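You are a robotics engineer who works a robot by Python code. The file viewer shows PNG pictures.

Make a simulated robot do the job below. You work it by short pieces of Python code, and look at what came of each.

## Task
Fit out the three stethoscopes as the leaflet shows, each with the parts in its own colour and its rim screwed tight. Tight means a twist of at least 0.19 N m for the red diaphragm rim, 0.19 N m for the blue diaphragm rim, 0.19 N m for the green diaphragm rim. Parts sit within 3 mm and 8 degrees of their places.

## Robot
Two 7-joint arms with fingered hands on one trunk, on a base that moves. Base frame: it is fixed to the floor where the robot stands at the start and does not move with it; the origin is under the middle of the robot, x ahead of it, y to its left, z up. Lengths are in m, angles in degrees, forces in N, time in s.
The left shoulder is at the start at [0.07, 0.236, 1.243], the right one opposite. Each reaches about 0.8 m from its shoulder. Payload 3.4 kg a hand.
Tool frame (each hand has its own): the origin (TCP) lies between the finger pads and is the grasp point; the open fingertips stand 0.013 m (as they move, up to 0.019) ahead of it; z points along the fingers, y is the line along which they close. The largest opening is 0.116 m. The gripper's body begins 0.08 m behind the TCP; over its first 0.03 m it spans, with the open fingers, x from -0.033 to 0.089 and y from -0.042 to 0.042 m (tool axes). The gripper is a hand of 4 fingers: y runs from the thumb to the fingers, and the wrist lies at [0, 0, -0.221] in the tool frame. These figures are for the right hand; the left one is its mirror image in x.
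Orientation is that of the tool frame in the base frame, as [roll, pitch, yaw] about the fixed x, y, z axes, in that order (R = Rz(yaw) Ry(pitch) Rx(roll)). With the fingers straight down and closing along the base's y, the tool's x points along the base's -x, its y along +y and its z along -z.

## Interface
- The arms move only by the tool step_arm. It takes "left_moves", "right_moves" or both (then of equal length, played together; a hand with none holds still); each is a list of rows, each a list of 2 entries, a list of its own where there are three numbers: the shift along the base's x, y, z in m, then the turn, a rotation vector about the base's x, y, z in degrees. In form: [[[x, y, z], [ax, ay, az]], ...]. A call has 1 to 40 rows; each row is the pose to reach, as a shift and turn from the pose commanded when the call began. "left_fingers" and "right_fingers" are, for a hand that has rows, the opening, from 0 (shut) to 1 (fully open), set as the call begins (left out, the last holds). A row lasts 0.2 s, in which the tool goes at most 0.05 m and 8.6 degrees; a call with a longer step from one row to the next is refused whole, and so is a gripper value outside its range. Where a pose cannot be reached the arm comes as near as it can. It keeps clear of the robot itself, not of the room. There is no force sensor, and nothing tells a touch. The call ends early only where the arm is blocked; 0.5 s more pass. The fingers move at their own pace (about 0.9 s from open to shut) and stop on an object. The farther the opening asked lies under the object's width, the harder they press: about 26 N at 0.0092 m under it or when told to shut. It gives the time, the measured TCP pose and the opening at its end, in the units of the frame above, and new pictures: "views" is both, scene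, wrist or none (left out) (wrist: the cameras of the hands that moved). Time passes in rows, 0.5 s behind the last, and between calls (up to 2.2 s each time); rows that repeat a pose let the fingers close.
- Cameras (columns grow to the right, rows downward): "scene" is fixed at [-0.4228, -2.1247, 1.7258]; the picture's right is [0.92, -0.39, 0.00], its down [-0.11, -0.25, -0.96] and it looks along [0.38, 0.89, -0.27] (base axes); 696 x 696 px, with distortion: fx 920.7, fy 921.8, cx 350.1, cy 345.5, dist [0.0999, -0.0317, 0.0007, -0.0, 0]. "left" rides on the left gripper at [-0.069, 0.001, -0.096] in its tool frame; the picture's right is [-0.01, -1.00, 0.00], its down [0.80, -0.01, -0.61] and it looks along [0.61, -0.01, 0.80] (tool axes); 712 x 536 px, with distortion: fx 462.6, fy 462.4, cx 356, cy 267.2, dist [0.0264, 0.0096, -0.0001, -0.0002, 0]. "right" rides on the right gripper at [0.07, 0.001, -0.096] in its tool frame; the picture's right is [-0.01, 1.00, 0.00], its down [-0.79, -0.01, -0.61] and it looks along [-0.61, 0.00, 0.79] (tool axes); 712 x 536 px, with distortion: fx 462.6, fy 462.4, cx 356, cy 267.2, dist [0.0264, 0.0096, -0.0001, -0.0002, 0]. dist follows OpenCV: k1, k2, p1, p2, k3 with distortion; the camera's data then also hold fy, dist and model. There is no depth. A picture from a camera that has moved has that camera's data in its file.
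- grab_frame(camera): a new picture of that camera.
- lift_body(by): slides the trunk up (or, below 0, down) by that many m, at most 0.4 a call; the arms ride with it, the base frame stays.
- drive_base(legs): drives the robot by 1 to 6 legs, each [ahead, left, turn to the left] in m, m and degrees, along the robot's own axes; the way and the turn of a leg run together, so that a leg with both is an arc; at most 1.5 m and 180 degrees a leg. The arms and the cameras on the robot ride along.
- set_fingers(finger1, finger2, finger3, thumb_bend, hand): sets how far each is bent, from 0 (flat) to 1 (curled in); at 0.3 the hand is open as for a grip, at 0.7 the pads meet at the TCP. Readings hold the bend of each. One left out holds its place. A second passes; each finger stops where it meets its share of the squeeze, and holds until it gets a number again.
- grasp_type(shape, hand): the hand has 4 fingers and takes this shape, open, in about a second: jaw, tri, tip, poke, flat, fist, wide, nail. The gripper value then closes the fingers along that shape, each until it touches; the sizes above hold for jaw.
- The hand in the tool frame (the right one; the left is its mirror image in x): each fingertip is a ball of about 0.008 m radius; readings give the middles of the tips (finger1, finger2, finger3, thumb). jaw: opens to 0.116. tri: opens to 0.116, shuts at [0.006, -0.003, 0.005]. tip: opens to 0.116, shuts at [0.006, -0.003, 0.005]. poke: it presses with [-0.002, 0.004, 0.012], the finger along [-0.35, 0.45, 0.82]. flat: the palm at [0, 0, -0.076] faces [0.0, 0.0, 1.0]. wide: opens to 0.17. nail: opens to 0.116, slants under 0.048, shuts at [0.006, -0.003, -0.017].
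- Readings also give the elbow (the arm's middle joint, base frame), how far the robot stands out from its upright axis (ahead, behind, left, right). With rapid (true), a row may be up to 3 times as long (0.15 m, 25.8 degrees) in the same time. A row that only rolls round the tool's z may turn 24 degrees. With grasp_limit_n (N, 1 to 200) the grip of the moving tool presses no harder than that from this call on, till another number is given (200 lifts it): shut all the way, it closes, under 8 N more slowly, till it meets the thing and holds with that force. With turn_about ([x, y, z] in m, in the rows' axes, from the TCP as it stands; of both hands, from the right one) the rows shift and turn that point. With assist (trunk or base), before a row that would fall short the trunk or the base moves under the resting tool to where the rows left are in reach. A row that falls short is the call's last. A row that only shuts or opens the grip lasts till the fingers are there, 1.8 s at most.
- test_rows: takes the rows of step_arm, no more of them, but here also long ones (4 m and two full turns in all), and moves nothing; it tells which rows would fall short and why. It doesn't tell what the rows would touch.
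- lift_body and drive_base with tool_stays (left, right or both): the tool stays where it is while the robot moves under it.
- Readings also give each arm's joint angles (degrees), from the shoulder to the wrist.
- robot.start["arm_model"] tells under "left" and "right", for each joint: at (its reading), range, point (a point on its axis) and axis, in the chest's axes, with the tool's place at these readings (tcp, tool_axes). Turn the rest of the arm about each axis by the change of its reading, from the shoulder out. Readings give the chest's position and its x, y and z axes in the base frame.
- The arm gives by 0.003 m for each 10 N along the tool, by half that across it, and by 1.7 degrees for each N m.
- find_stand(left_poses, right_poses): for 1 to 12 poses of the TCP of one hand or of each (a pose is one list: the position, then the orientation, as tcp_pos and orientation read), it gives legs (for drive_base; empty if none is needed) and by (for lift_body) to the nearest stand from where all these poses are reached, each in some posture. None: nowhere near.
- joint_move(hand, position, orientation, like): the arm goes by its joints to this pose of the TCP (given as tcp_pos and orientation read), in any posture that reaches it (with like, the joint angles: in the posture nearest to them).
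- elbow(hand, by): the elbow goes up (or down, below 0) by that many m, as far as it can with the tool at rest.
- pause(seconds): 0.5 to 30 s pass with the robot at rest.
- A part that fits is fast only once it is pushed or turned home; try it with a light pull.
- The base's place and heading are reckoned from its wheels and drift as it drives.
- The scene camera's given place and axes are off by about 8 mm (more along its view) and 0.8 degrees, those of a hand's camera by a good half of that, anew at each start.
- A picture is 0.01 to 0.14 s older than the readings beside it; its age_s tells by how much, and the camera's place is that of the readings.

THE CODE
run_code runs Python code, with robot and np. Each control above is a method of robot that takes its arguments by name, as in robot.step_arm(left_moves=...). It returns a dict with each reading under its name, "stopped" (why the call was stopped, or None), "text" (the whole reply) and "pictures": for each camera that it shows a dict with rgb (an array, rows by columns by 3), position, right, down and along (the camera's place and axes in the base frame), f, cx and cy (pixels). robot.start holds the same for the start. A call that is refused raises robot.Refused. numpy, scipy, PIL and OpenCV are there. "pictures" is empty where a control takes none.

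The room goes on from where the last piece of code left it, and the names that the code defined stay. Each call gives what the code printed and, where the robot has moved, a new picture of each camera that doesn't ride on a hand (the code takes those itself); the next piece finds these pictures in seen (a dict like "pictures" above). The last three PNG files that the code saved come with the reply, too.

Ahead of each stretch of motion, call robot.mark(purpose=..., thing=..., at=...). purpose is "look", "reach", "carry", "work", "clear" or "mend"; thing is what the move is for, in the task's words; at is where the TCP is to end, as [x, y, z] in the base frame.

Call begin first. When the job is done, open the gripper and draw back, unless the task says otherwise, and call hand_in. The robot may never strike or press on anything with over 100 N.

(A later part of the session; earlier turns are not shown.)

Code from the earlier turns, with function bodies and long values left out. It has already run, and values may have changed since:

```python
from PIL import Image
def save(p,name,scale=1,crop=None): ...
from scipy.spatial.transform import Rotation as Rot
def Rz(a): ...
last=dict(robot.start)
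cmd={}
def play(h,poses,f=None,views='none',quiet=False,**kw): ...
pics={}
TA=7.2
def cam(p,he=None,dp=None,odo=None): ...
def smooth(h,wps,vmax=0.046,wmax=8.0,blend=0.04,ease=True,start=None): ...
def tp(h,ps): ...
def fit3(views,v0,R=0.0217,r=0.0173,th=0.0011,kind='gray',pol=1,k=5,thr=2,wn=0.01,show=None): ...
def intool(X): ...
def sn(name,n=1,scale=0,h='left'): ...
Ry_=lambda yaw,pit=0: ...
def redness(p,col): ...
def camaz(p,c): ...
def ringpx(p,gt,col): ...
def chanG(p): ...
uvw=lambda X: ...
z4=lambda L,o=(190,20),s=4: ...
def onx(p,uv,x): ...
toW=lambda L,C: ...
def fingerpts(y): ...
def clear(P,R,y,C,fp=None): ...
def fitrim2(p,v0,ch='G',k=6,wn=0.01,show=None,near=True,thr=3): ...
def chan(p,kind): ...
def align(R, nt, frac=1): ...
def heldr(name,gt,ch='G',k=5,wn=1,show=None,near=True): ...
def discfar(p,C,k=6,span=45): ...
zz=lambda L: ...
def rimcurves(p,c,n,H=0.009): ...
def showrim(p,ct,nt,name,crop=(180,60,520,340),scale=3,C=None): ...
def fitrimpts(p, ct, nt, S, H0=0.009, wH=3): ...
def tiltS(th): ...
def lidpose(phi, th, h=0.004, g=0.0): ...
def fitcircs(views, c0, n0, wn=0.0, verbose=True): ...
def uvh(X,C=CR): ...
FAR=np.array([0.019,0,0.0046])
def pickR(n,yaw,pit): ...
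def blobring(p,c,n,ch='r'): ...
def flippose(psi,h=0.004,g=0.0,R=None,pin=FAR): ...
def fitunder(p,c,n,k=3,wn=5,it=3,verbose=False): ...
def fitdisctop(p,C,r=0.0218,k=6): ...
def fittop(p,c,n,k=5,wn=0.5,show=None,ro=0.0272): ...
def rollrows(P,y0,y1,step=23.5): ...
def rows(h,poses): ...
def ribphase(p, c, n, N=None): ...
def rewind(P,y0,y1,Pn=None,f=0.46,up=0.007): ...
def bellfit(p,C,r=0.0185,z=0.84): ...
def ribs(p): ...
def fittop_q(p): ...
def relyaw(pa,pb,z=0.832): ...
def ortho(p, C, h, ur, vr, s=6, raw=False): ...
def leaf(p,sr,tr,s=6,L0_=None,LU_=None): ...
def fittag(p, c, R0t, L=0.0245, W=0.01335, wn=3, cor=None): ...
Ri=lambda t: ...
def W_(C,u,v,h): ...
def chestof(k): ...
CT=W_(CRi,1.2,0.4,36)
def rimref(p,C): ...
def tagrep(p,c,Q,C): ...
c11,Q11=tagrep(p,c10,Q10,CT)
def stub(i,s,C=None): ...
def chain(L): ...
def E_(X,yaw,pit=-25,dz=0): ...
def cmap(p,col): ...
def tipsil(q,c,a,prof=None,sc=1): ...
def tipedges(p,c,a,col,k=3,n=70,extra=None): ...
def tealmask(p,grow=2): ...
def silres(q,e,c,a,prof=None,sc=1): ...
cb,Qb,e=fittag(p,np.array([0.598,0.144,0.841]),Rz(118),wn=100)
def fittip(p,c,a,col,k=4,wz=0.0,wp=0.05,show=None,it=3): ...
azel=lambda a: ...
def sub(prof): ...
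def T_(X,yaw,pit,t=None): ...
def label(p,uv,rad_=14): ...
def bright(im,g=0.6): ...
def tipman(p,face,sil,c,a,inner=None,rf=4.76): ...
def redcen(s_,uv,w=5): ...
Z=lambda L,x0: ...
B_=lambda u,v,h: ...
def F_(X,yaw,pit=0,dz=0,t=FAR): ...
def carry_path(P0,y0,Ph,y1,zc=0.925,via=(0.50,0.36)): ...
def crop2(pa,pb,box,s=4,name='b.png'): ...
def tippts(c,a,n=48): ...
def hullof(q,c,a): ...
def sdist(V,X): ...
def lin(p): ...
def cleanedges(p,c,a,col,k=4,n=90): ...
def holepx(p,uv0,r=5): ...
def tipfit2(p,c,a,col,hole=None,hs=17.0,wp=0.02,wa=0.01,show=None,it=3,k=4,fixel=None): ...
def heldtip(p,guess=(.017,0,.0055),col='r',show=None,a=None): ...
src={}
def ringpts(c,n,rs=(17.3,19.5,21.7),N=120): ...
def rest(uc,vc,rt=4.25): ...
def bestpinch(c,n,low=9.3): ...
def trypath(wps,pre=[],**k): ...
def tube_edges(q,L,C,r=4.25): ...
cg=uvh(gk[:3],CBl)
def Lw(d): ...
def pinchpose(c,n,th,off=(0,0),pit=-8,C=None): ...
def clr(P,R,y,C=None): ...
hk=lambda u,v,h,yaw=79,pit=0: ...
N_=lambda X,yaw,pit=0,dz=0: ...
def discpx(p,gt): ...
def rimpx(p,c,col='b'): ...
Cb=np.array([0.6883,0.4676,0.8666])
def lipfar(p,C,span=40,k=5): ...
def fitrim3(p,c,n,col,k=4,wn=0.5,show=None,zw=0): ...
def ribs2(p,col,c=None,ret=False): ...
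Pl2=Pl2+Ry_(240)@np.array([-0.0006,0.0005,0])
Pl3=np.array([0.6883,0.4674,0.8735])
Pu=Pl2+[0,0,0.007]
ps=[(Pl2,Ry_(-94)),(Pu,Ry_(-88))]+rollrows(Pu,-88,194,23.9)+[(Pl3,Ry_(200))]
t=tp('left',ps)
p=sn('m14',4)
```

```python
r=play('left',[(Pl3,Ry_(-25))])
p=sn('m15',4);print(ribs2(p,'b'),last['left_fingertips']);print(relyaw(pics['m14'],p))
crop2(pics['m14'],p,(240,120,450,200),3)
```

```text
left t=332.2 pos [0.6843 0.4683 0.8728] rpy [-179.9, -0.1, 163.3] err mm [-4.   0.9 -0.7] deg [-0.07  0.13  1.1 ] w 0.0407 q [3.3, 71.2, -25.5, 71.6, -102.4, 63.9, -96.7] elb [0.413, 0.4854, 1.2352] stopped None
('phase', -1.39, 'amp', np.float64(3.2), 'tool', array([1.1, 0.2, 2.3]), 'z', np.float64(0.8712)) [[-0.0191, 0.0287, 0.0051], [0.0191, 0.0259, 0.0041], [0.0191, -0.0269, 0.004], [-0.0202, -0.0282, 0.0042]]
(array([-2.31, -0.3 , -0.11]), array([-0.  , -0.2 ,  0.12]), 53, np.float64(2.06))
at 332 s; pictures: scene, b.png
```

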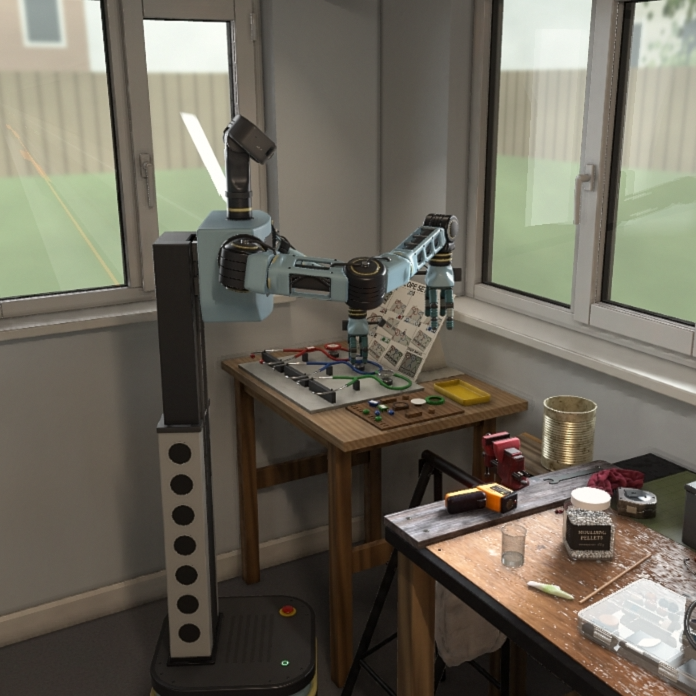

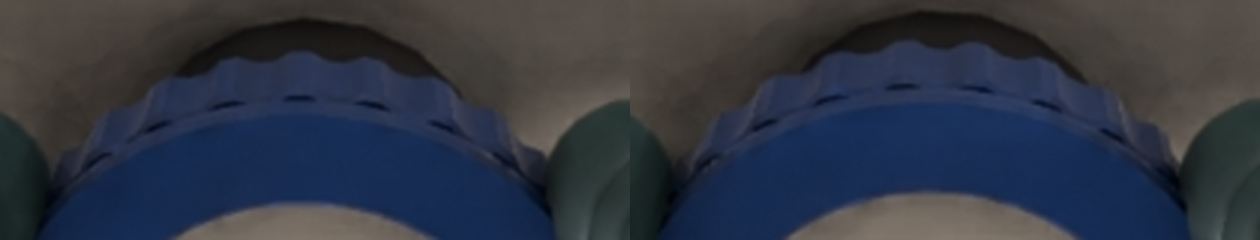

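```python
save(leaf(pics['a2'],(-70,380),(-10,330),2.6),'a.png')
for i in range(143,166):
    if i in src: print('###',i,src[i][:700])
```

```text
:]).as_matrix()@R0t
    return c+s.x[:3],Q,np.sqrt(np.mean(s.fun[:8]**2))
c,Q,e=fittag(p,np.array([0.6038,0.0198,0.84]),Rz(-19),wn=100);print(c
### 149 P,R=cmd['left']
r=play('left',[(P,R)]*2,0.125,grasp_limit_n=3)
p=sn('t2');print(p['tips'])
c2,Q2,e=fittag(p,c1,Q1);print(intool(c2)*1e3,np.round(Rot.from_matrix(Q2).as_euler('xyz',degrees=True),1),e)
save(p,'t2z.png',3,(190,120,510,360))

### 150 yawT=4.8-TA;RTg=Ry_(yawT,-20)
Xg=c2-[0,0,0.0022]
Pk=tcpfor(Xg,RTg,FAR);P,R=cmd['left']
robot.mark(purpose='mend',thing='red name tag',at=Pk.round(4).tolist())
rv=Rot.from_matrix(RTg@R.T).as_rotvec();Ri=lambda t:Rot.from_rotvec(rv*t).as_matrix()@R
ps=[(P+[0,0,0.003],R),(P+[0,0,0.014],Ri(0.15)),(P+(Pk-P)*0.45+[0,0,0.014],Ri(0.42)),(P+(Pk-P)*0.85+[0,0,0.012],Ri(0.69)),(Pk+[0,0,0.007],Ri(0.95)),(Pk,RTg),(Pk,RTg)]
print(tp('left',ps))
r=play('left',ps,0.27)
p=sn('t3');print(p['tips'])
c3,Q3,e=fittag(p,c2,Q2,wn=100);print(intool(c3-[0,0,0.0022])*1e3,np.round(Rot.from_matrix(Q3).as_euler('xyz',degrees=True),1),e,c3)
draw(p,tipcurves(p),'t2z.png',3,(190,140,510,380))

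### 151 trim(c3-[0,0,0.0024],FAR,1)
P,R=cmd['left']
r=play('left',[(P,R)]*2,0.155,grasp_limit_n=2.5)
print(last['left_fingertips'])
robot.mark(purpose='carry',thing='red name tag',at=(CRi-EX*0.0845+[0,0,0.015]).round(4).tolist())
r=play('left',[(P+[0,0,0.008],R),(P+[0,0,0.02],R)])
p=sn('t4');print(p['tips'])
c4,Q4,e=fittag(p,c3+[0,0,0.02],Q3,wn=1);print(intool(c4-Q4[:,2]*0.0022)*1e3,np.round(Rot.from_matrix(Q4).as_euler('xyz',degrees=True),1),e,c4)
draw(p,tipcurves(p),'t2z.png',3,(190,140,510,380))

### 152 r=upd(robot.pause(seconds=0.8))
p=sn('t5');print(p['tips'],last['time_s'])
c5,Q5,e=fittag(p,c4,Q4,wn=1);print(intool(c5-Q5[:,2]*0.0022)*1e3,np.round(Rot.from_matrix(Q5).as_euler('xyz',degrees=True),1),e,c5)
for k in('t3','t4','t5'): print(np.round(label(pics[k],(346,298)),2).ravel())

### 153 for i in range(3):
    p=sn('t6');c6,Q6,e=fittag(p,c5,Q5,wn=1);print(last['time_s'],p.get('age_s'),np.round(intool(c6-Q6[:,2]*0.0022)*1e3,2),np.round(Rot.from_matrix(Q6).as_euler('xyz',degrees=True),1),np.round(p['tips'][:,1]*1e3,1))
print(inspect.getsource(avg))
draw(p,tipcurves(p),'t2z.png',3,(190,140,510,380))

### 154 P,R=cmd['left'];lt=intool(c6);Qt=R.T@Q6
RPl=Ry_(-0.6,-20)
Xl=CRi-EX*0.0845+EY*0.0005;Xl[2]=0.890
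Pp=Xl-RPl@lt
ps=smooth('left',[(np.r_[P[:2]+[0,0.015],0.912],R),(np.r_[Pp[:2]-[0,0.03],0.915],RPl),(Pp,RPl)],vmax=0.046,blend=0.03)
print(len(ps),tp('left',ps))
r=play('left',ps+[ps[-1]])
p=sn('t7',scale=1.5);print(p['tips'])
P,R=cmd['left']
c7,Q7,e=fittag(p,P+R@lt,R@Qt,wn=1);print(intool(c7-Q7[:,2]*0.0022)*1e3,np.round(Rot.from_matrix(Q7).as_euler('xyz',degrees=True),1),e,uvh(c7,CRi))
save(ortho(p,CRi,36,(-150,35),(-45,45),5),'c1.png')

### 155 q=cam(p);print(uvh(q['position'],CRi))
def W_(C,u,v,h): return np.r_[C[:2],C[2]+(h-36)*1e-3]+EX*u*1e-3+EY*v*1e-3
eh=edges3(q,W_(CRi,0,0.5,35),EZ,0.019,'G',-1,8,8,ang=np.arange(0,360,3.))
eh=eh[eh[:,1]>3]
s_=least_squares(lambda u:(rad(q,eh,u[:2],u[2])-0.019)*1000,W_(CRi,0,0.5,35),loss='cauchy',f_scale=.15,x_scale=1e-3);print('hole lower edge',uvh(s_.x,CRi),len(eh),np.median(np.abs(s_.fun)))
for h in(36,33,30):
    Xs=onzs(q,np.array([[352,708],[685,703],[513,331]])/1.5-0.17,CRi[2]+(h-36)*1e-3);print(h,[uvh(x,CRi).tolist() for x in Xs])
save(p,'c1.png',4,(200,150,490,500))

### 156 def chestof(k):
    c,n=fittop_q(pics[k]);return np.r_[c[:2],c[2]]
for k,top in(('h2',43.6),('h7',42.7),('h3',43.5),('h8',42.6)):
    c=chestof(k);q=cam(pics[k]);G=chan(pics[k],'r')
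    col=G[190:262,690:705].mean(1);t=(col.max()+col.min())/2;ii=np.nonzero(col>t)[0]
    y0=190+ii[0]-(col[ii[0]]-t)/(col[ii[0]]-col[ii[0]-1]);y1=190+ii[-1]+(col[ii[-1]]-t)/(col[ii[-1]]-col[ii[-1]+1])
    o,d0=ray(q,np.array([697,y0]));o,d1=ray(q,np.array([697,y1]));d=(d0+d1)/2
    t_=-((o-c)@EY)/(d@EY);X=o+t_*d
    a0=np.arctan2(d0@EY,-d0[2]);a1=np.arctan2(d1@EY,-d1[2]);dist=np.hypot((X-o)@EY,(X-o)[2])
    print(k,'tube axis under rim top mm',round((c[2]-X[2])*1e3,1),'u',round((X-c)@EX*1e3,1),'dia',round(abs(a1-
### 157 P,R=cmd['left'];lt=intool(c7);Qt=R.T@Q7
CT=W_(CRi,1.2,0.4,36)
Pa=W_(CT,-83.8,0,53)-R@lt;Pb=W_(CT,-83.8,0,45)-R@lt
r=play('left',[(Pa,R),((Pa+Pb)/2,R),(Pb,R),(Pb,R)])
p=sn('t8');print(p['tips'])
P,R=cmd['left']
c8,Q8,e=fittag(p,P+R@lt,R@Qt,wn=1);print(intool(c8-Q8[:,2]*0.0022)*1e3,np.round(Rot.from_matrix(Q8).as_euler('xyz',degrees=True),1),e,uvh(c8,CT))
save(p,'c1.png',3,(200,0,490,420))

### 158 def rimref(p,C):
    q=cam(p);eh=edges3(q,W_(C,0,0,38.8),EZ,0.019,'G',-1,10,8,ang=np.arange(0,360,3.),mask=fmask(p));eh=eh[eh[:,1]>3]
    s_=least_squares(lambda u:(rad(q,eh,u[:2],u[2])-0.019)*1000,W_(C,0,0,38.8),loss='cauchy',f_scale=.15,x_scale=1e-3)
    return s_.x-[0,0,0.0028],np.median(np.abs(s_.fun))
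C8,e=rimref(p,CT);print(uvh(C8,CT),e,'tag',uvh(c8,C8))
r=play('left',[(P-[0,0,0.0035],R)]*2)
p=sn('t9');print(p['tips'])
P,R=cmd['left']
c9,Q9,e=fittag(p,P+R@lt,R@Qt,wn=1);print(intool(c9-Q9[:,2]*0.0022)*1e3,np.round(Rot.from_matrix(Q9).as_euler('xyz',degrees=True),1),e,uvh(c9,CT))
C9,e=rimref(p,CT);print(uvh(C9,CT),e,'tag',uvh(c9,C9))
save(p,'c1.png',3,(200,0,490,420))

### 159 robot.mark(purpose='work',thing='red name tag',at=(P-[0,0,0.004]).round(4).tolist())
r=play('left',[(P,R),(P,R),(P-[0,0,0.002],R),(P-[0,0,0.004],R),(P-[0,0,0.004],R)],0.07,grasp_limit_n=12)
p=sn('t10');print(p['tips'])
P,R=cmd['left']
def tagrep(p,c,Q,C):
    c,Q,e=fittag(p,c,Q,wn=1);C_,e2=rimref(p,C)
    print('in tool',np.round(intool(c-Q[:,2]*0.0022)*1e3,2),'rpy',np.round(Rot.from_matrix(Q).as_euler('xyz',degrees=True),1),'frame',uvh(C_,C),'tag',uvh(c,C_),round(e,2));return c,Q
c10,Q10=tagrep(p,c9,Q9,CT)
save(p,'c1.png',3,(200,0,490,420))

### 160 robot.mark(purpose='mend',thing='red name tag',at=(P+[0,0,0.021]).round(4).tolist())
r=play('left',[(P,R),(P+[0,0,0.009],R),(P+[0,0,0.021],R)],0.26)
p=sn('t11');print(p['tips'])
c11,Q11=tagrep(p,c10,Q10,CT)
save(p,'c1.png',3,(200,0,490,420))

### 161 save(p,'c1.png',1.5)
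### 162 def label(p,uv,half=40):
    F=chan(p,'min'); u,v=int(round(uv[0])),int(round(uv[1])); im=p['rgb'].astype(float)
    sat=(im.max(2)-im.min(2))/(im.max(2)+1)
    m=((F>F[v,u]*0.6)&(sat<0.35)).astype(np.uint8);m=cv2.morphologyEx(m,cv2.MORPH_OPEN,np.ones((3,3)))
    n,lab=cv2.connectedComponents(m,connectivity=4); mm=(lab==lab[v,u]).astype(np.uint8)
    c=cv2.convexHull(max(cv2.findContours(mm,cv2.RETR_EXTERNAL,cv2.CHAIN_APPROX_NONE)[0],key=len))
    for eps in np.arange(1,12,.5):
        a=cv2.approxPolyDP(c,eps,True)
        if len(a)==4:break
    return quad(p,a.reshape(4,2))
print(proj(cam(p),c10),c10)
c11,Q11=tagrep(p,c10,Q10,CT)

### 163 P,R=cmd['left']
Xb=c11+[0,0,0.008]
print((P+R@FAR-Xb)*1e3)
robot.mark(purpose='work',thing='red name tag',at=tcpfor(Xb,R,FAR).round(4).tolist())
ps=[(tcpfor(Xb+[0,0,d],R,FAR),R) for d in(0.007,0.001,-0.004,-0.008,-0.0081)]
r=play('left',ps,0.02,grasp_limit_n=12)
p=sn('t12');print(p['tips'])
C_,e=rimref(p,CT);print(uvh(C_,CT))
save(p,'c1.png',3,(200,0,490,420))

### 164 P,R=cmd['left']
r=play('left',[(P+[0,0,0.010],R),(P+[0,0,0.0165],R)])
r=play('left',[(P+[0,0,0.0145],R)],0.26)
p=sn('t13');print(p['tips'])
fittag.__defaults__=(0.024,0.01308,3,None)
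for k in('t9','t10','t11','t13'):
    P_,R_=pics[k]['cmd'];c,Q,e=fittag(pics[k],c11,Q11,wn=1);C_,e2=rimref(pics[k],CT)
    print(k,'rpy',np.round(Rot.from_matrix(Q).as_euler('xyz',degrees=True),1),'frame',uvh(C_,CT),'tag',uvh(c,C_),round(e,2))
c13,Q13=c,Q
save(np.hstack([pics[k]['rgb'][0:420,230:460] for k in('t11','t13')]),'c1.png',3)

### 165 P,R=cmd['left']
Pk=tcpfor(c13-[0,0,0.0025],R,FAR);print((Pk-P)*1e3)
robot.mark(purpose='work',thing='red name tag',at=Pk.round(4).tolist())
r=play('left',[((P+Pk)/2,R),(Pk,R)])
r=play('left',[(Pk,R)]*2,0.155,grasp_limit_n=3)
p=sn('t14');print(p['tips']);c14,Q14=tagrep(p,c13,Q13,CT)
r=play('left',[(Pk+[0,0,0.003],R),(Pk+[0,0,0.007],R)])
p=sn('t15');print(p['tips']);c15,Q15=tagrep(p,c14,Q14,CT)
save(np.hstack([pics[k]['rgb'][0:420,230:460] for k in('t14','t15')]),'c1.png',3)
at 332 s; pictures: a.png
```

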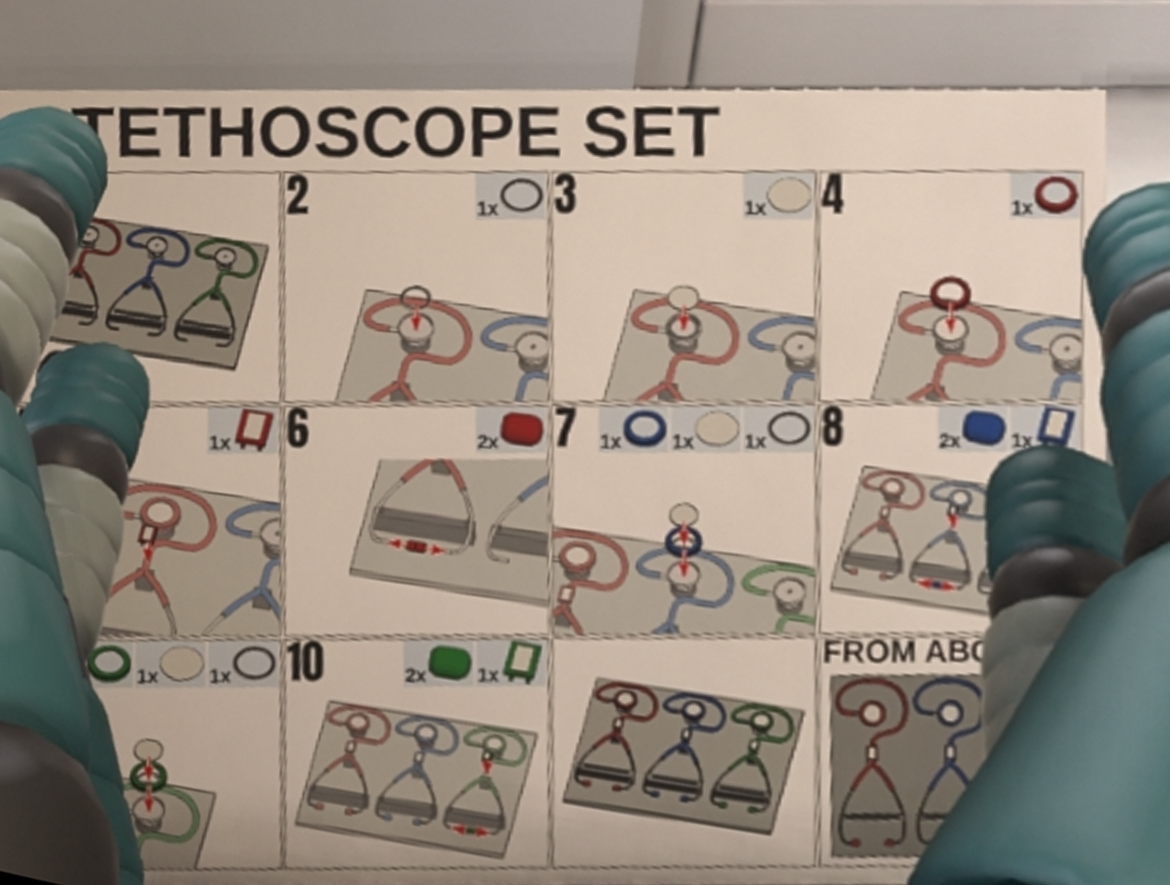

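```python
for k_ in ('t7','t8','t9','t10','t11','t13','t14','t15'):
    try:
        pp=pics[k_];P_,R_=pp['cmd'];c_,Q_,e=fittag(pp,(P_+R_@(FAR-np.array([0,0,.002]))) if k_ in('t7','t8','t9','t10') else c11,Q11,wn=1);C_,e2=rimref(pp,CT)
        print(k_,'rpy',np.round(Rot.from_matrix(Q_).as_euler('xyz',degrees=True),1),'frame',uvh(C_,CT),'tag',uvh(c_,C_),'FAR cmd',uvh(P_+R_@FAR,CT),'in tool',(R_.T@(c_-P_)*1e3).round(1),'zerr',round((pp['tcp'][0]-P_)[2]*1e3,1))
    except Exception as ex: print(k_,ex)
print(cb,cg)
save(np.hstack([pics[k_]['rgb'][150:400,240:450] for k_ in('t8','t9','t10','t11')]),'a.png',1.6)
```

```text
t7 rpy [0.4 2.5 6.8] frame [-0.   0.2 36.1] tag [-83.8  -0.5  64.6] FAR cmd [-85.9  -0.5  60.3] in tool [15.6  0.3  1.2] zerr 2.8
t8 rpy [0.4 1.9 6.9] frame [-0.3  0.2 38.2] tag [-81.7  -0.6  47.1] FAR cmd [-84.3  -0.4  44.8] in tool [15.2  0.   1.1] zerr 0.3
t9 rpy [0.6 0.8 7.2] frame [-0.7  0.4 36.7] tag [-81.5  -0.7  45.9] FAR cmd [-84.3  -0.4  41.3] in tool [15.2  0.1  0.3] zerr 2.7
t10 rpy [ 0.9 -0.9  6.6] frame [-0.2 -0.6 38.2] tag [-83.6  -0.3  47.6] FAR cmd [-84.3  -0.4  37.3] in tool [14.3 -0.5 -7.1] zerr 0.8
t11 Residuals are not finite in the initial point.
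t13 rpy [0.1 0.6 7. ] frame [-0.4 -0.7 37.7] tag [-83.2  -0.3  46.9] FAR cmd [-85.1  -0.4  58.1] in tool [20.8 -0.5 14.1] zerr 0.8
t14 rpy [0.6 0.7 7.2] frame [-0.4 -0.9 39.3] tag [-83.3  -0.3  46.3] FAR cmd [-84.2  -0.9  44.4] in tool [16.8 -0.3 -0.2] zerr -1.0
t15 rpy [0.2 1.1 7.1] frame [-0.9 -0.3 38.6] tag [-83.4  -0.3  46.4] FAR cmd [-84.2  -0.9  51.4] in tool [20.   0.4  6.8] zerr -0.4
[0.5967 0.143  0.8424] [-25.9 -78.1  11.4]
at 332 s; pictures: a.png
```

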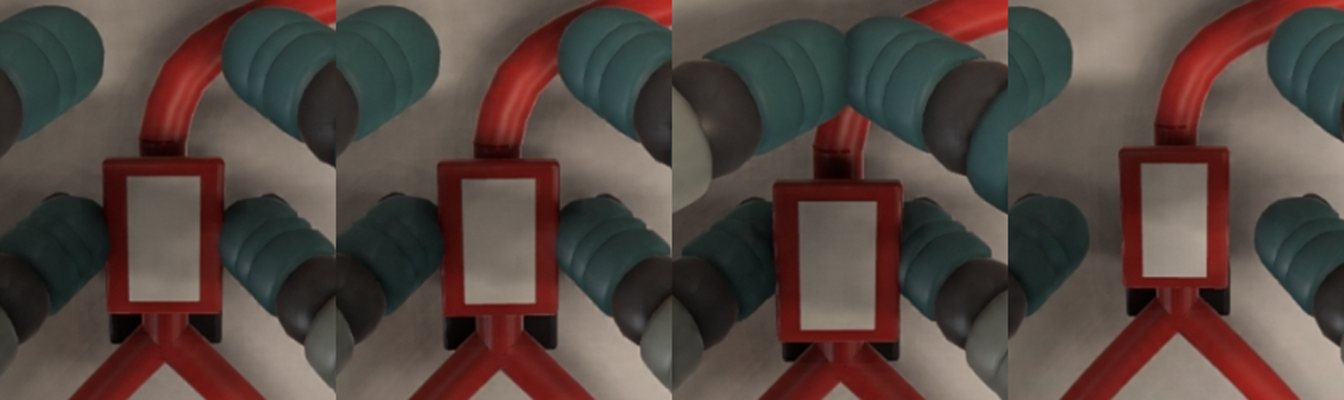

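```python
cgT=np.array([0.6042,0.0973,0.8422])
yawT=118-180-TA;PT=-24
Xg=cb-[0,0,0.0022]
P0,R0=cmd['left']
robot.mark(purpose='reach',thing='blue name tag',at=[float(x) for x in np.round(F_(Xg,yawT,PT)[0],4)])
w=[(P0+[0,0,0.03],Ry_(-24)),((0.64,0.28,0.915),Ry_(-52,-15)),F_(Xg+[0,0.012,0.045],yawT+1,PT),F_(Xg,yawT,PT,0.022)]
ps=[(P0+[0,0,0.001],Ry_(-24))]+smooth('left',w,blend=0.025,start=(P0,Ry_(-24)))
t=tp('left',ps);print(t,len(ps))
print(chain(ps+[F_(Xg,yawT,PT),F_(Xg,yawT,PT,0.06),F_(W_(Cb,-84,-30,70),-3,PT),F_(W_(Cb,-84,0,44),0,PT)]))
if t.startswith('every'):
    r=play('left',ps,0.46)
    p=sn('o1',4,1)
    c1_,Q1_,e=fittag(p,cb,Rz(118-180),wn=100);print(c1_,intool(c1_)*1e3,np.round(Rot.from_matrix(Q1_).as_euler('xyz',degrees=True),1),e)
```

```text
every row is in reach 11
every row is in reach
left t=335.7 pos [0.6003 0.1283 0.8744] rpy [-179.7, 23.9, 117.9] err mm [-3.7 -1.   0.2] deg [-0.04  0.29 -0.22] w 0.0533 q [1.6, 55.5, -36.2, 111.8, -134.5, 53.3, -92.7] elb [0.3946, 0.4501, 1.1656] stopped None
[0.5988 0.1424 0.845 ] [24.6031  1.4926 20.9648] [ -0.    0.  -61.7] 0.10205487833813383
at 336 s; pictures: scene, o1.png
```

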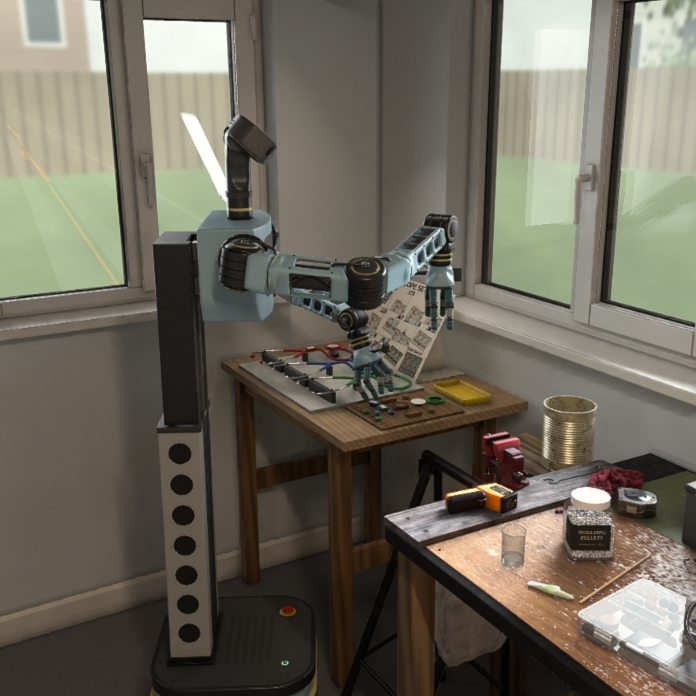

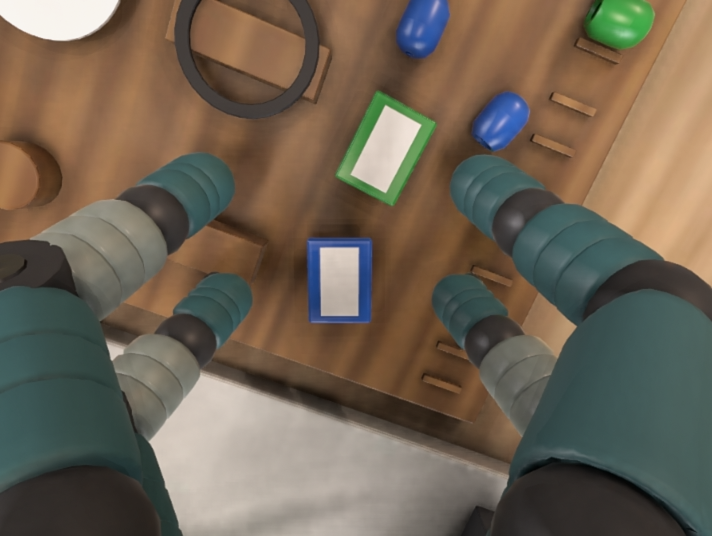

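```python
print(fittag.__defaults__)
for k_ in ('t3','t4','t5'):
    pp=pics[k_];P_,R_=pp['cmd'];c_,Q_,e=fittag(pp,P_+R_@(FAR-np.array([0,0,.002])),Rz(5),wn=100)
    print(k_,'label',c_.round(4),'FAR cmd',(P_+R_@FAR).round(4),'in tool',(R_.T@(c_-P_)*1e3).round(1),'zerr',round((pp['tcp'][0]-P_)[2]*1e3,1))
q=cam(p)
gg=fit3([p],np.r_[0.658,0.090,0.840,0,0],kind='R',k=8,wn=300);print('gasket',gg)
c2_,Q2_,e=fittag(p,cgT,Rz(-90),wn=100);print('green tag',c2_,np.round(Rot.from_matrix(Q2_).as_euler('xyz',degrees=True),1),e)
save(p,'a.png',5,(280,200,400,340))
for col,c_,a_ in (('b',(0.612,0.058,0.8355),(0,-1,0)),('b',(0.577,0.070,0.8355),(0,1,0))):
    o=fittip(p,np.array(c_),np.array(a_,float),col,k=8);print(o)
save(p,'b.png',5,(370,0,600,170))
```

```text
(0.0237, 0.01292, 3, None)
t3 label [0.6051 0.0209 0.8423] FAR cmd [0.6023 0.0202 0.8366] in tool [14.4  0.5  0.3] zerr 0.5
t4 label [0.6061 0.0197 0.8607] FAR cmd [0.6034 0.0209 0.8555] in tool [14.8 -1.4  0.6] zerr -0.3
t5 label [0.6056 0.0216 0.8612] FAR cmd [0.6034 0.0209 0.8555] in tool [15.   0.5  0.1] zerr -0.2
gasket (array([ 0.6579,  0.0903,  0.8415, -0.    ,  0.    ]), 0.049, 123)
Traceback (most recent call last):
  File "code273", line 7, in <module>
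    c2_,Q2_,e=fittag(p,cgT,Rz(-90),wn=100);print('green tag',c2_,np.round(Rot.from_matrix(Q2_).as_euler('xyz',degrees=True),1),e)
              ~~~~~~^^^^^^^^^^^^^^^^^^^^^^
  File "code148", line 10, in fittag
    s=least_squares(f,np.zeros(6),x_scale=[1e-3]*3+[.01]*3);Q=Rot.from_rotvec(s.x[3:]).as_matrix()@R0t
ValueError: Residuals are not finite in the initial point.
at 336 s; pictures: none, as the robot has not moved
```

```python
def alongray(p,X,z):
    o=cam(p)['position'];return o+(np.array(X)-o)*(z-o[2])/(X[2]-o[2])
Xc=alongray(p,c1_,0.8418);yawT=-61.7-TA
Xg=np.r_[Xc[:2],0.8387];print(Xg)
r=play('left',[F_(Xg,yawT,PT,dz) for dz in (0.014,0.006,0.0)],0.26)
p=sn('o2',4)
c2_,Q2_,e=fittag(p,c1_,Q1_,wn=100);print(c2_,intool(c2_)*1e3,np.round(Rot.from_matrix(Q2_).as_euler('xyz',degrees=True),1),e,last['left_fingertips'])
crop2(pics['t3'],p,(240,200,450,380),3)
```

```text
[0.5985 0.1431 0.8387]
left t=336.9 pos [0.6047 0.1301 0.8594] rpy [178.5, 24.2, 117.7] err mm [-1.1  0.6  8.8] deg [ 0.47 -1.3   0.01] w 0.0343 q [1.8, 53.4, -37.3, 108.6, -137.5, 51.5, -93.0] elb [0.3896, 0.4449, 1.1548] stopped None
[0.5955 0.1416 0.8354] [20.3701 -3.3296  7.574 ] [ -0.    0.  -62.1] 0.22255422743864905 [[-0.0189, 0.0238, 0.0033], [0.019, 0.0261, 0.0031], [0.0187, -0.0243, 0.0042], [-0.0188, -0.0236, 0.0042]]
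at 337 s; pictures: scene, b.png
```

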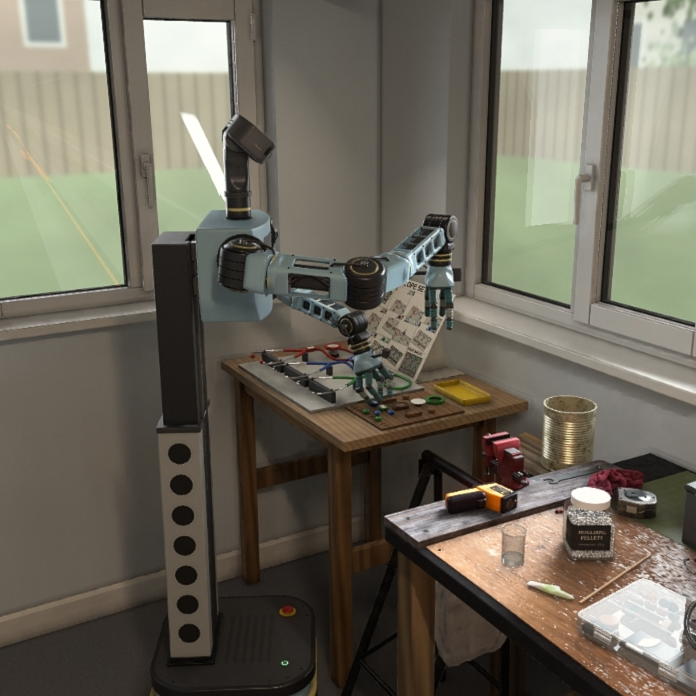

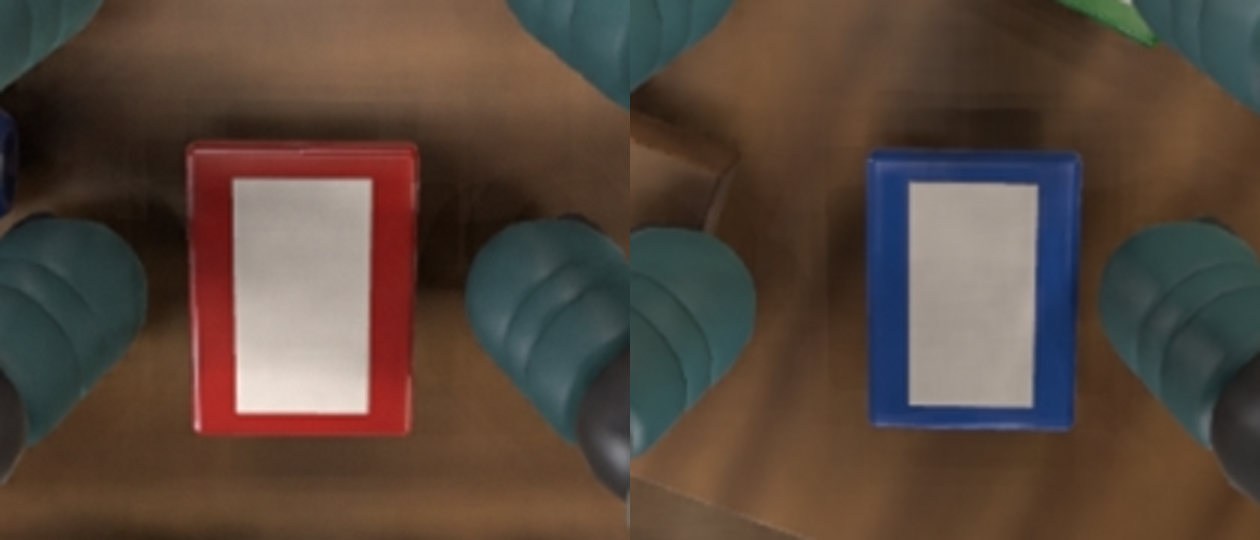

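```python
robot.mark(purpose='mend',thing='blue name tag',at=[float(x) for x in np.round(F_(Xg,yawT,PT,0.012)[0],4)])
r=play('left',[F_(Xg,yawT,PT,0.012)],0.26)
p=sn('o3',4)
c2_,Q2_,e=fittag(p,c1_,Q1_,wn=100);print(c2_,intool(c2_)*1e3,np.round(Rot.from_matrix(Q2_).as_euler('xyz',degrees=True),1),e,last['left_fingertips'])
Ct=np.r_[Xc[:2],0.8405]
Image.fromarray(np.hstack([ortho(pics[k_],Ct,36,(-45,65),(-55,45),7) for k_ in ('o1','l1')])).save('a.png')
save(p,'b.png',3,(140,150,500,400))
```

```text
left t=337.8 pos [0.6022 0.1294 0.8631] rpy [180.0, 24.2, 118.3] err mm [-3.6 -0.1  0.5] deg [-0.18 -0.09  0.  ] w 0.0284 q [1.4, 54.4, -37.0, 109.7, -135.6, 51.5, -93.0] elb [0.3906, 0.4476, 1.1626] stopped None
[0.6013 0.1441 0.8442] [21.1997  2.9855 10.7456] [  0.   0. -62.] 0.11866581462002529 [[-0.0188, 0.0218, 0.0047], [0.019, 0.0224, 0.0049], [0.0194, -0.0233, 0.0057], [-0.0189, -0.0235, 0.0056]]
at 338 s; pictures: scene, a.png, b.png
```

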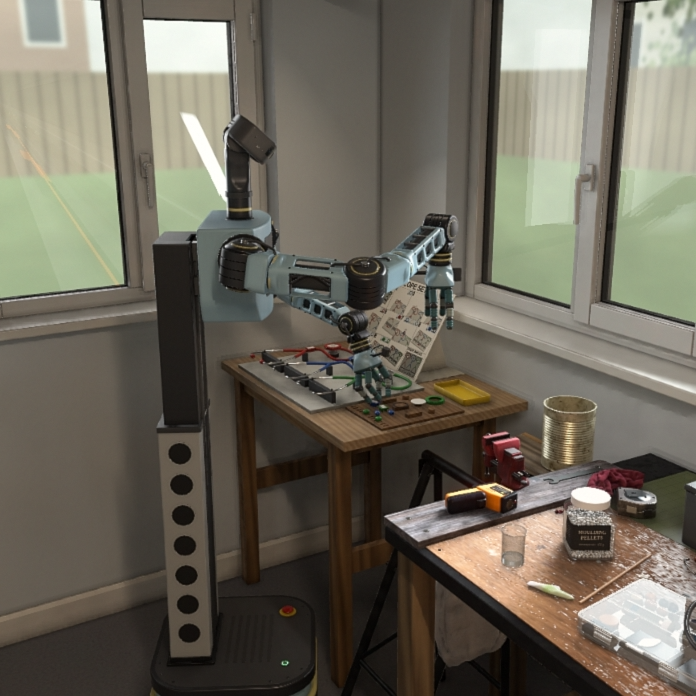

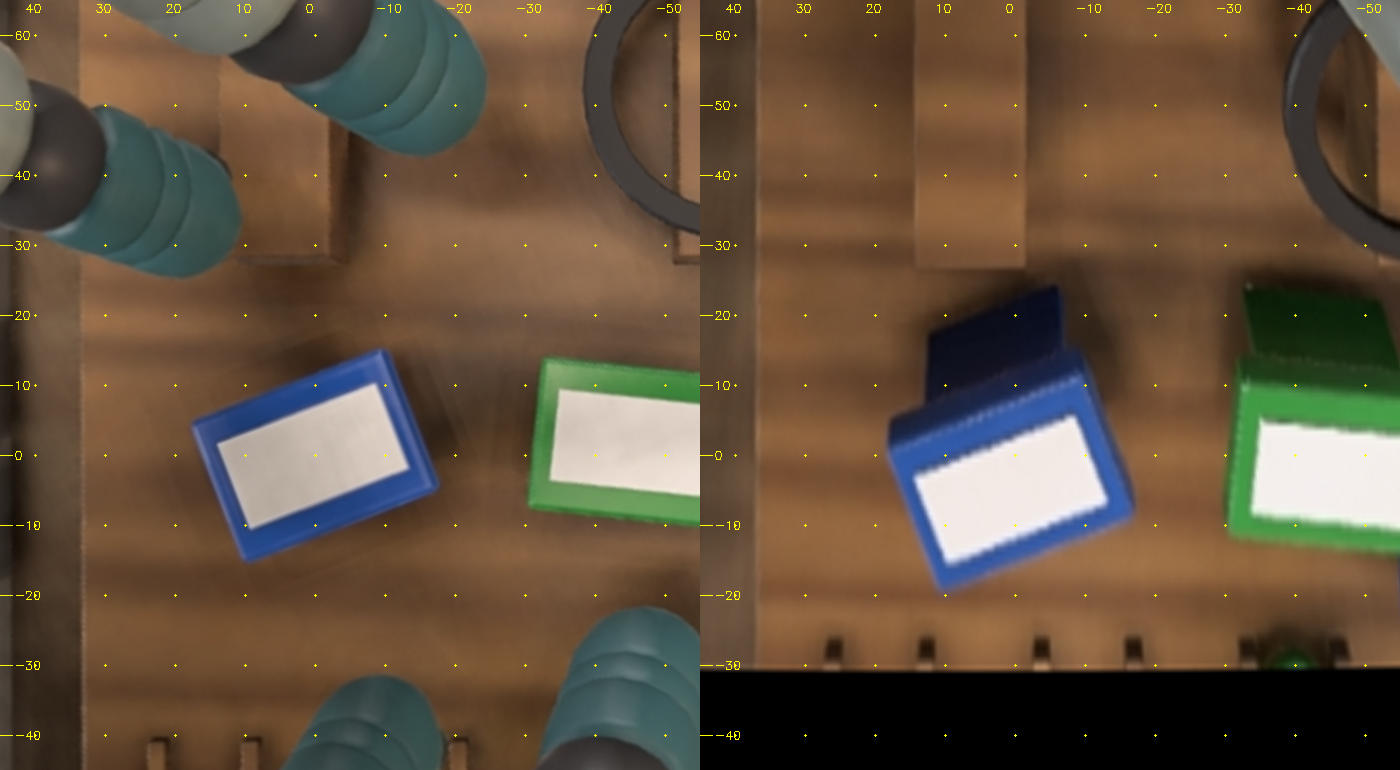

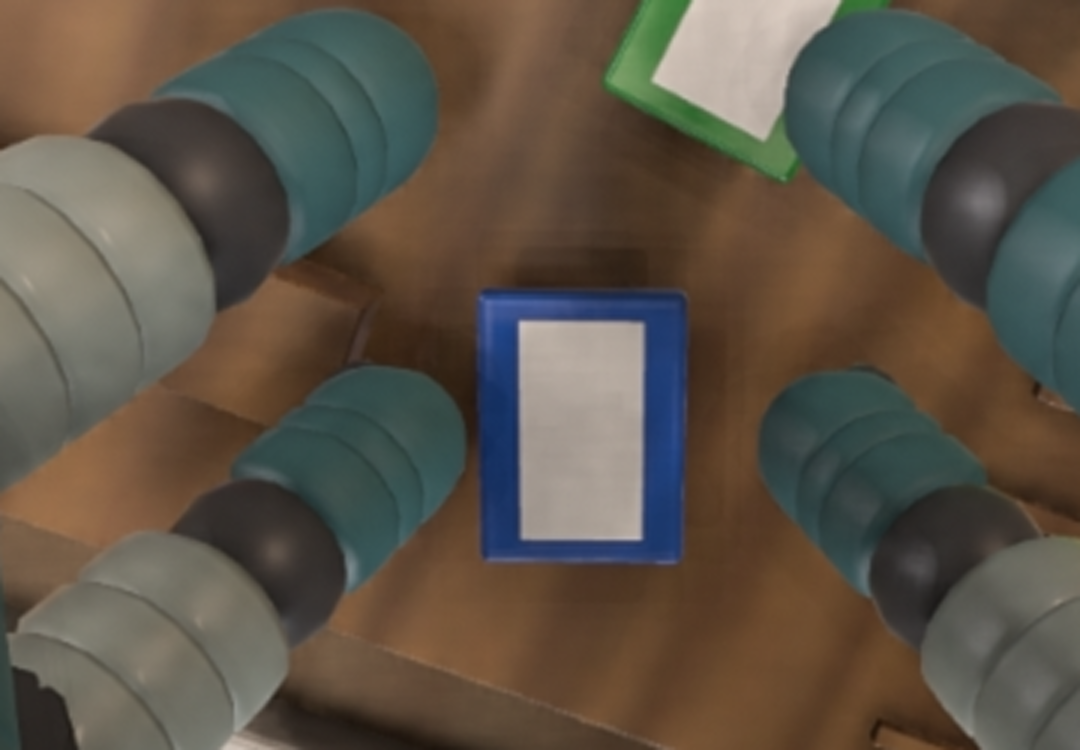

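```python
Image.fromarray(np.hstack([ortho(pics[k_],Ct,36,(-35,50),(-45,40),8) for k_ in ('o1','o3')])).save('a.png')
for k_ in ('o1','o3'):
    pp=pics[k_];c_,Q_,e=fittag(pp,c1_,Q1_,wn=100);g_,Qg,e2=fittag(pp,np.array([0.6065,0.0965,0.844]),Rz(-90),wn=100) if k_=='o1' else (c_,Q_,0)
    print(k_,uvh(alongray(pp,c_,0.843),Ct),uvh(alongray(pp,g_,0.843),Ct),np.round(Rot.from_matrix(Qg).as_euler('xyz',degrees=True),1),uvh(cam(pp)['position'],Ct))
```

```text
Traceback (most recent call last):
  File "code276", line 3, in <module>
    pp=pics[k_];c_,Q_,e=fittag(pp,c1_,Q1_,wn=100);g_,Qg,e2=fittag(pp,np.array([0.6065,0.0965,0.844]),Rz(-90),wn=100) if k_=='o1' else (c_,Q_,0)
                                                           ~~~~~~^^^^^^^^^^^^^^^^^^^^^^^^^^^^^^^^^^^^^^^^^^^^^^^^^^^
  File "code148", line 10, in fittag
    s=least_squares(f,np.zeros(6),x_scale=[1e-3]*3+[.01]*3);Q=Rot.from_rotvec(s.x[3:]).as_matrix()@R0t
ValueError: Residuals are not finite in the initial point.
at 338 s; pictures: a.png
```

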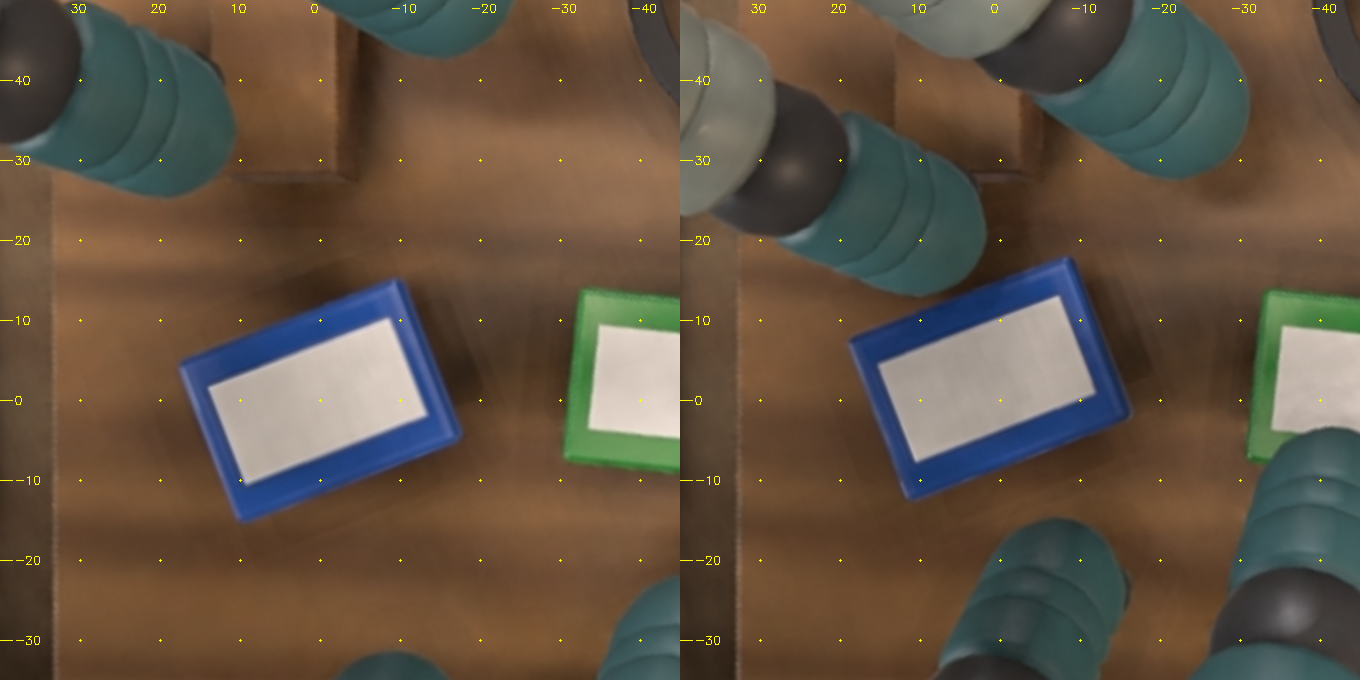

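```python
p=pics['o3'];c_,Q_,e=fittag(p,c1_,Q1_,wn=100);Xc=alongray(p,c_,0.8438);print(uvh(Xc,Ct))
yawT=-62-TA;Rt=Ry_(yawT,0)
Xg=np.r_[Xc[:2],0.8412]+Rt[:,0]*0.0095-Rt[:,1]*0.0006;print(uvh(Xg,Ct),uvh(Xg+Rt[:,1]*0.02135,Ct))
robot.mark(purpose='reach',thing='blue name tag',at=[float(x) for x in np.round(F_(Xg,yawT,PT)[0],4)])
r=play('left',[F_(Xg,yawT,PT,dz) for dz in (0.009,0.0055)],0.23)
p=sn('o4',4)
c2_,Q2_,e=fittag(p,Xc,Q1_,wn=100);print(c2_,intool(c2_)*1e3,np.round(Rot.from_matrix(Q2_).as_euler('xyz',degrees=True),1),e,last['left_fingertips'])
save(p,'b.png',4,(200,170,470,370))
```

```text
[ 2.9  0.7 39.3]
[-1.   9.4 36.7] [19.  17.  36.7]
left t=338.8 pos [0.6    0.1389 0.8592] rpy [-179.9, 24.2, 117.9] err mm [-3.6  0.2  0.6] deg [-0.22 -0.01 -0.14] w 0.0253 q [0.3, 56.0, -36.8, 109.4, -134.2, 49.5, -94.3] elb [0.3883, 0.455, 1.1663] stopped None
[0.6006 0.144  0.844 ] [11.4997 -0.098  10.851 ] [  0.    0.  -61.8] 0.19270192410839082 [[-0.0189, 0.0211, 0.0043], [0.019, 0.0209, 0.0045], [0.0192, -0.0205, 0.0049], [-0.0193, -0.0221, 0.0052]]
at 339 s; pictures: scene, b.png
```

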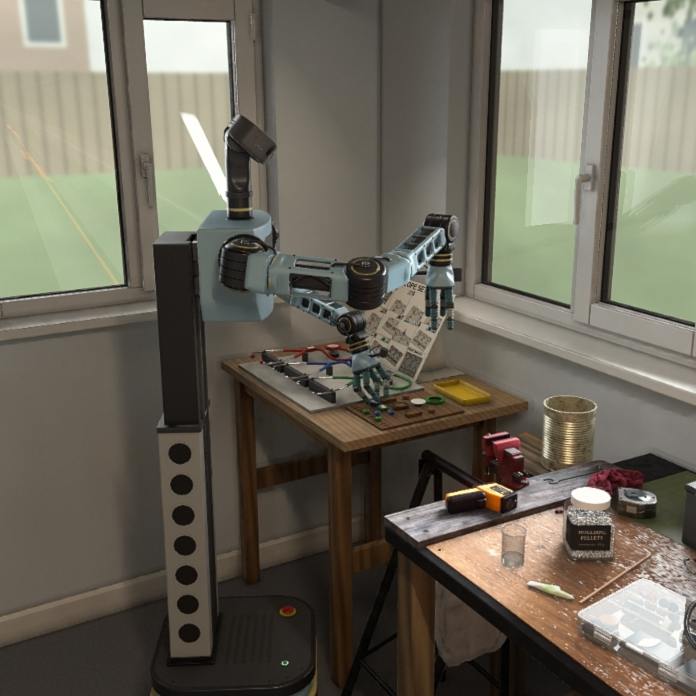

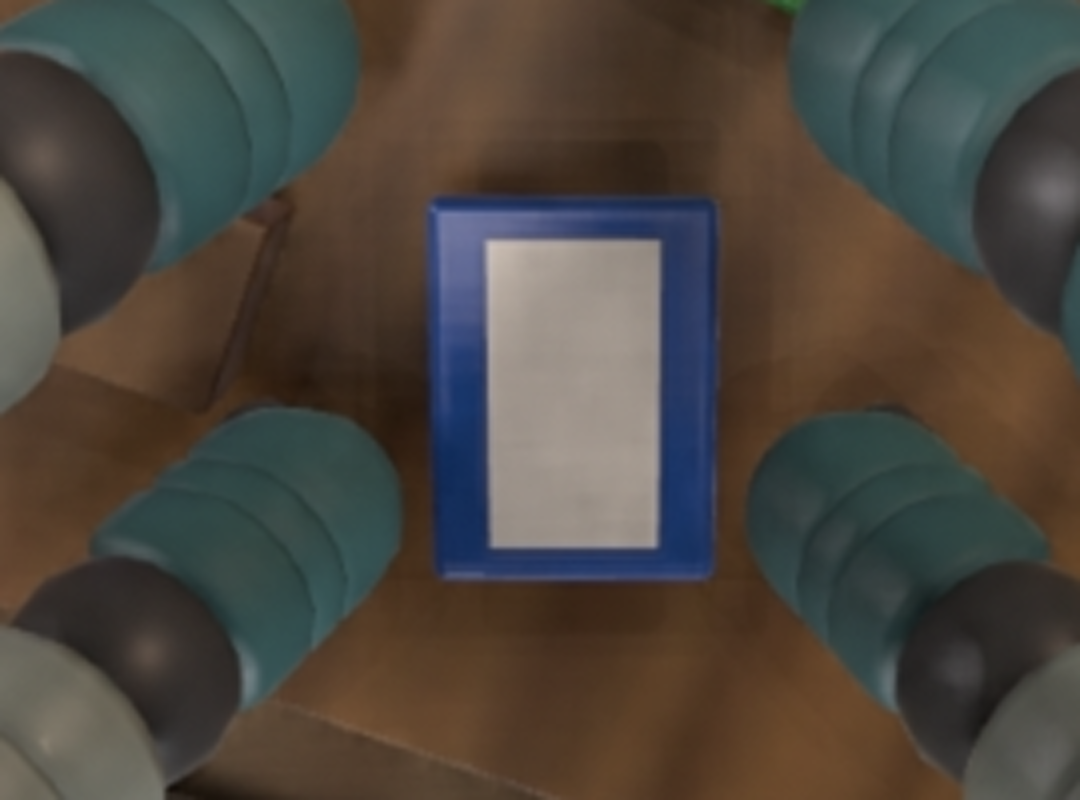

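```python
Xg=Xg-Rt[:,1]*0.0006
r=play('left',[F_(Xg,yawT,PT,dz) for dz in (0.0025,0.0)],0.23)
ze=(np.array(last['left_tcp_pos'])-cmd['left'][0])[2]
p=sn('o5',4)
c2_,Q2_,e=fittag(p,c2_,Q2_,wn=100);print(c2_,intool(c2_)*1e3,np.round(Rot.from_matrix(Q2_).as_euler('xyz',degrees=True),1),e)
if ze<0.0016:
    r=play('left',[cmd['left']],0.155,grasp_limit_n=2.5);print(last['left_fingertips'])
    p=sn('o6',4);c3_,Q3_,e=fittag(p,c2_,Q2_,wn=1);print(c3_,intool(c3_)*1e3,np.round(Rot.from_matrix(Q3_).as_euler('xyz',degrees=True),1),e)
    robot.mark(purpose='carry',thing='blue name tag',at=[float(x) for x in np.round(F_(W_(Cb,-93,0,43),0,PT)[0],4)])
    r=play('left',[F_(Xg,yawT,PT,dz) for dz in (0.006,0.016)])
    p=sn('o7',4);c4_,Q4_,e=fittag(p,c3_+[0,0,0.016],Q3_,wn=1);print(c4_,intool(c4_)*1e3,np.round(Rot.from_matrix(Q4_).as_euler('xyz',degrees=True),1),e)
save(p,'b.png',4,(200,170,470,370))
```

```text
left t=339.7 pos [0.6008 0.1394 0.8531] rpy [-179.9, 24.2, 117.8] err mm [-2.2  1.  -0. ] deg [-0.22 -0.01 -0.24] w 0.0261 q [0.5, 55.2, -37.3, 108.2, -134.5, 49.0, -94.8] elb [0.3911, 0.4564, 1.1624] stopped None
[0.5999 0.1442 0.8442] [ 9.6988 -0.0415  5.4179] [  0.    0.  -61.7] 0.07470101400774391
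left t=340.6 pos [0.6009 0.1394 0.8529] rpy [-179.9, 24.4, 117.8] err mm [-2.1  1.  -0.2] deg [-0.4  -0.11 -0.24] w 0.0189 q [0.5, 55.2, -37.3, 108.2, -134.5, 49.0, -94.8] elb [0.3911, 0.4564, 1.1624] stopped None
[[-0.019, 0.0145, 0.0044], [0.0196, 0.0181, 0.0051], [0.0188, -0.0179, 0.0055], [-0.0192, -0.0157, 0.004]]
[0.5998 0.1443 0.8446] [ 9.6358 -0.053   5.0525] [  0.7  -0.1 -61.9] 0.146489958450235
left t=341.8 pos [0.6004 0.1371 0.8673] rpy [-179.9, 24.3, 117.8] err mm [-2.6 -1.3 -1.8] deg [-0.31 -0.06 -0.24] w 0.0173 q [0.5, 56.9, -36.4, 111.1, -133.8, 50.5, -93.4] elb [0.3921, 0.4555, 1.168] stopped None
[0.5999 0.1443 0.8595] [9.9997 0.027  6.1213] [ -1.9   4.  -61.8] 0.164708691788284
at 342 s; pictures: scene, b.png
```

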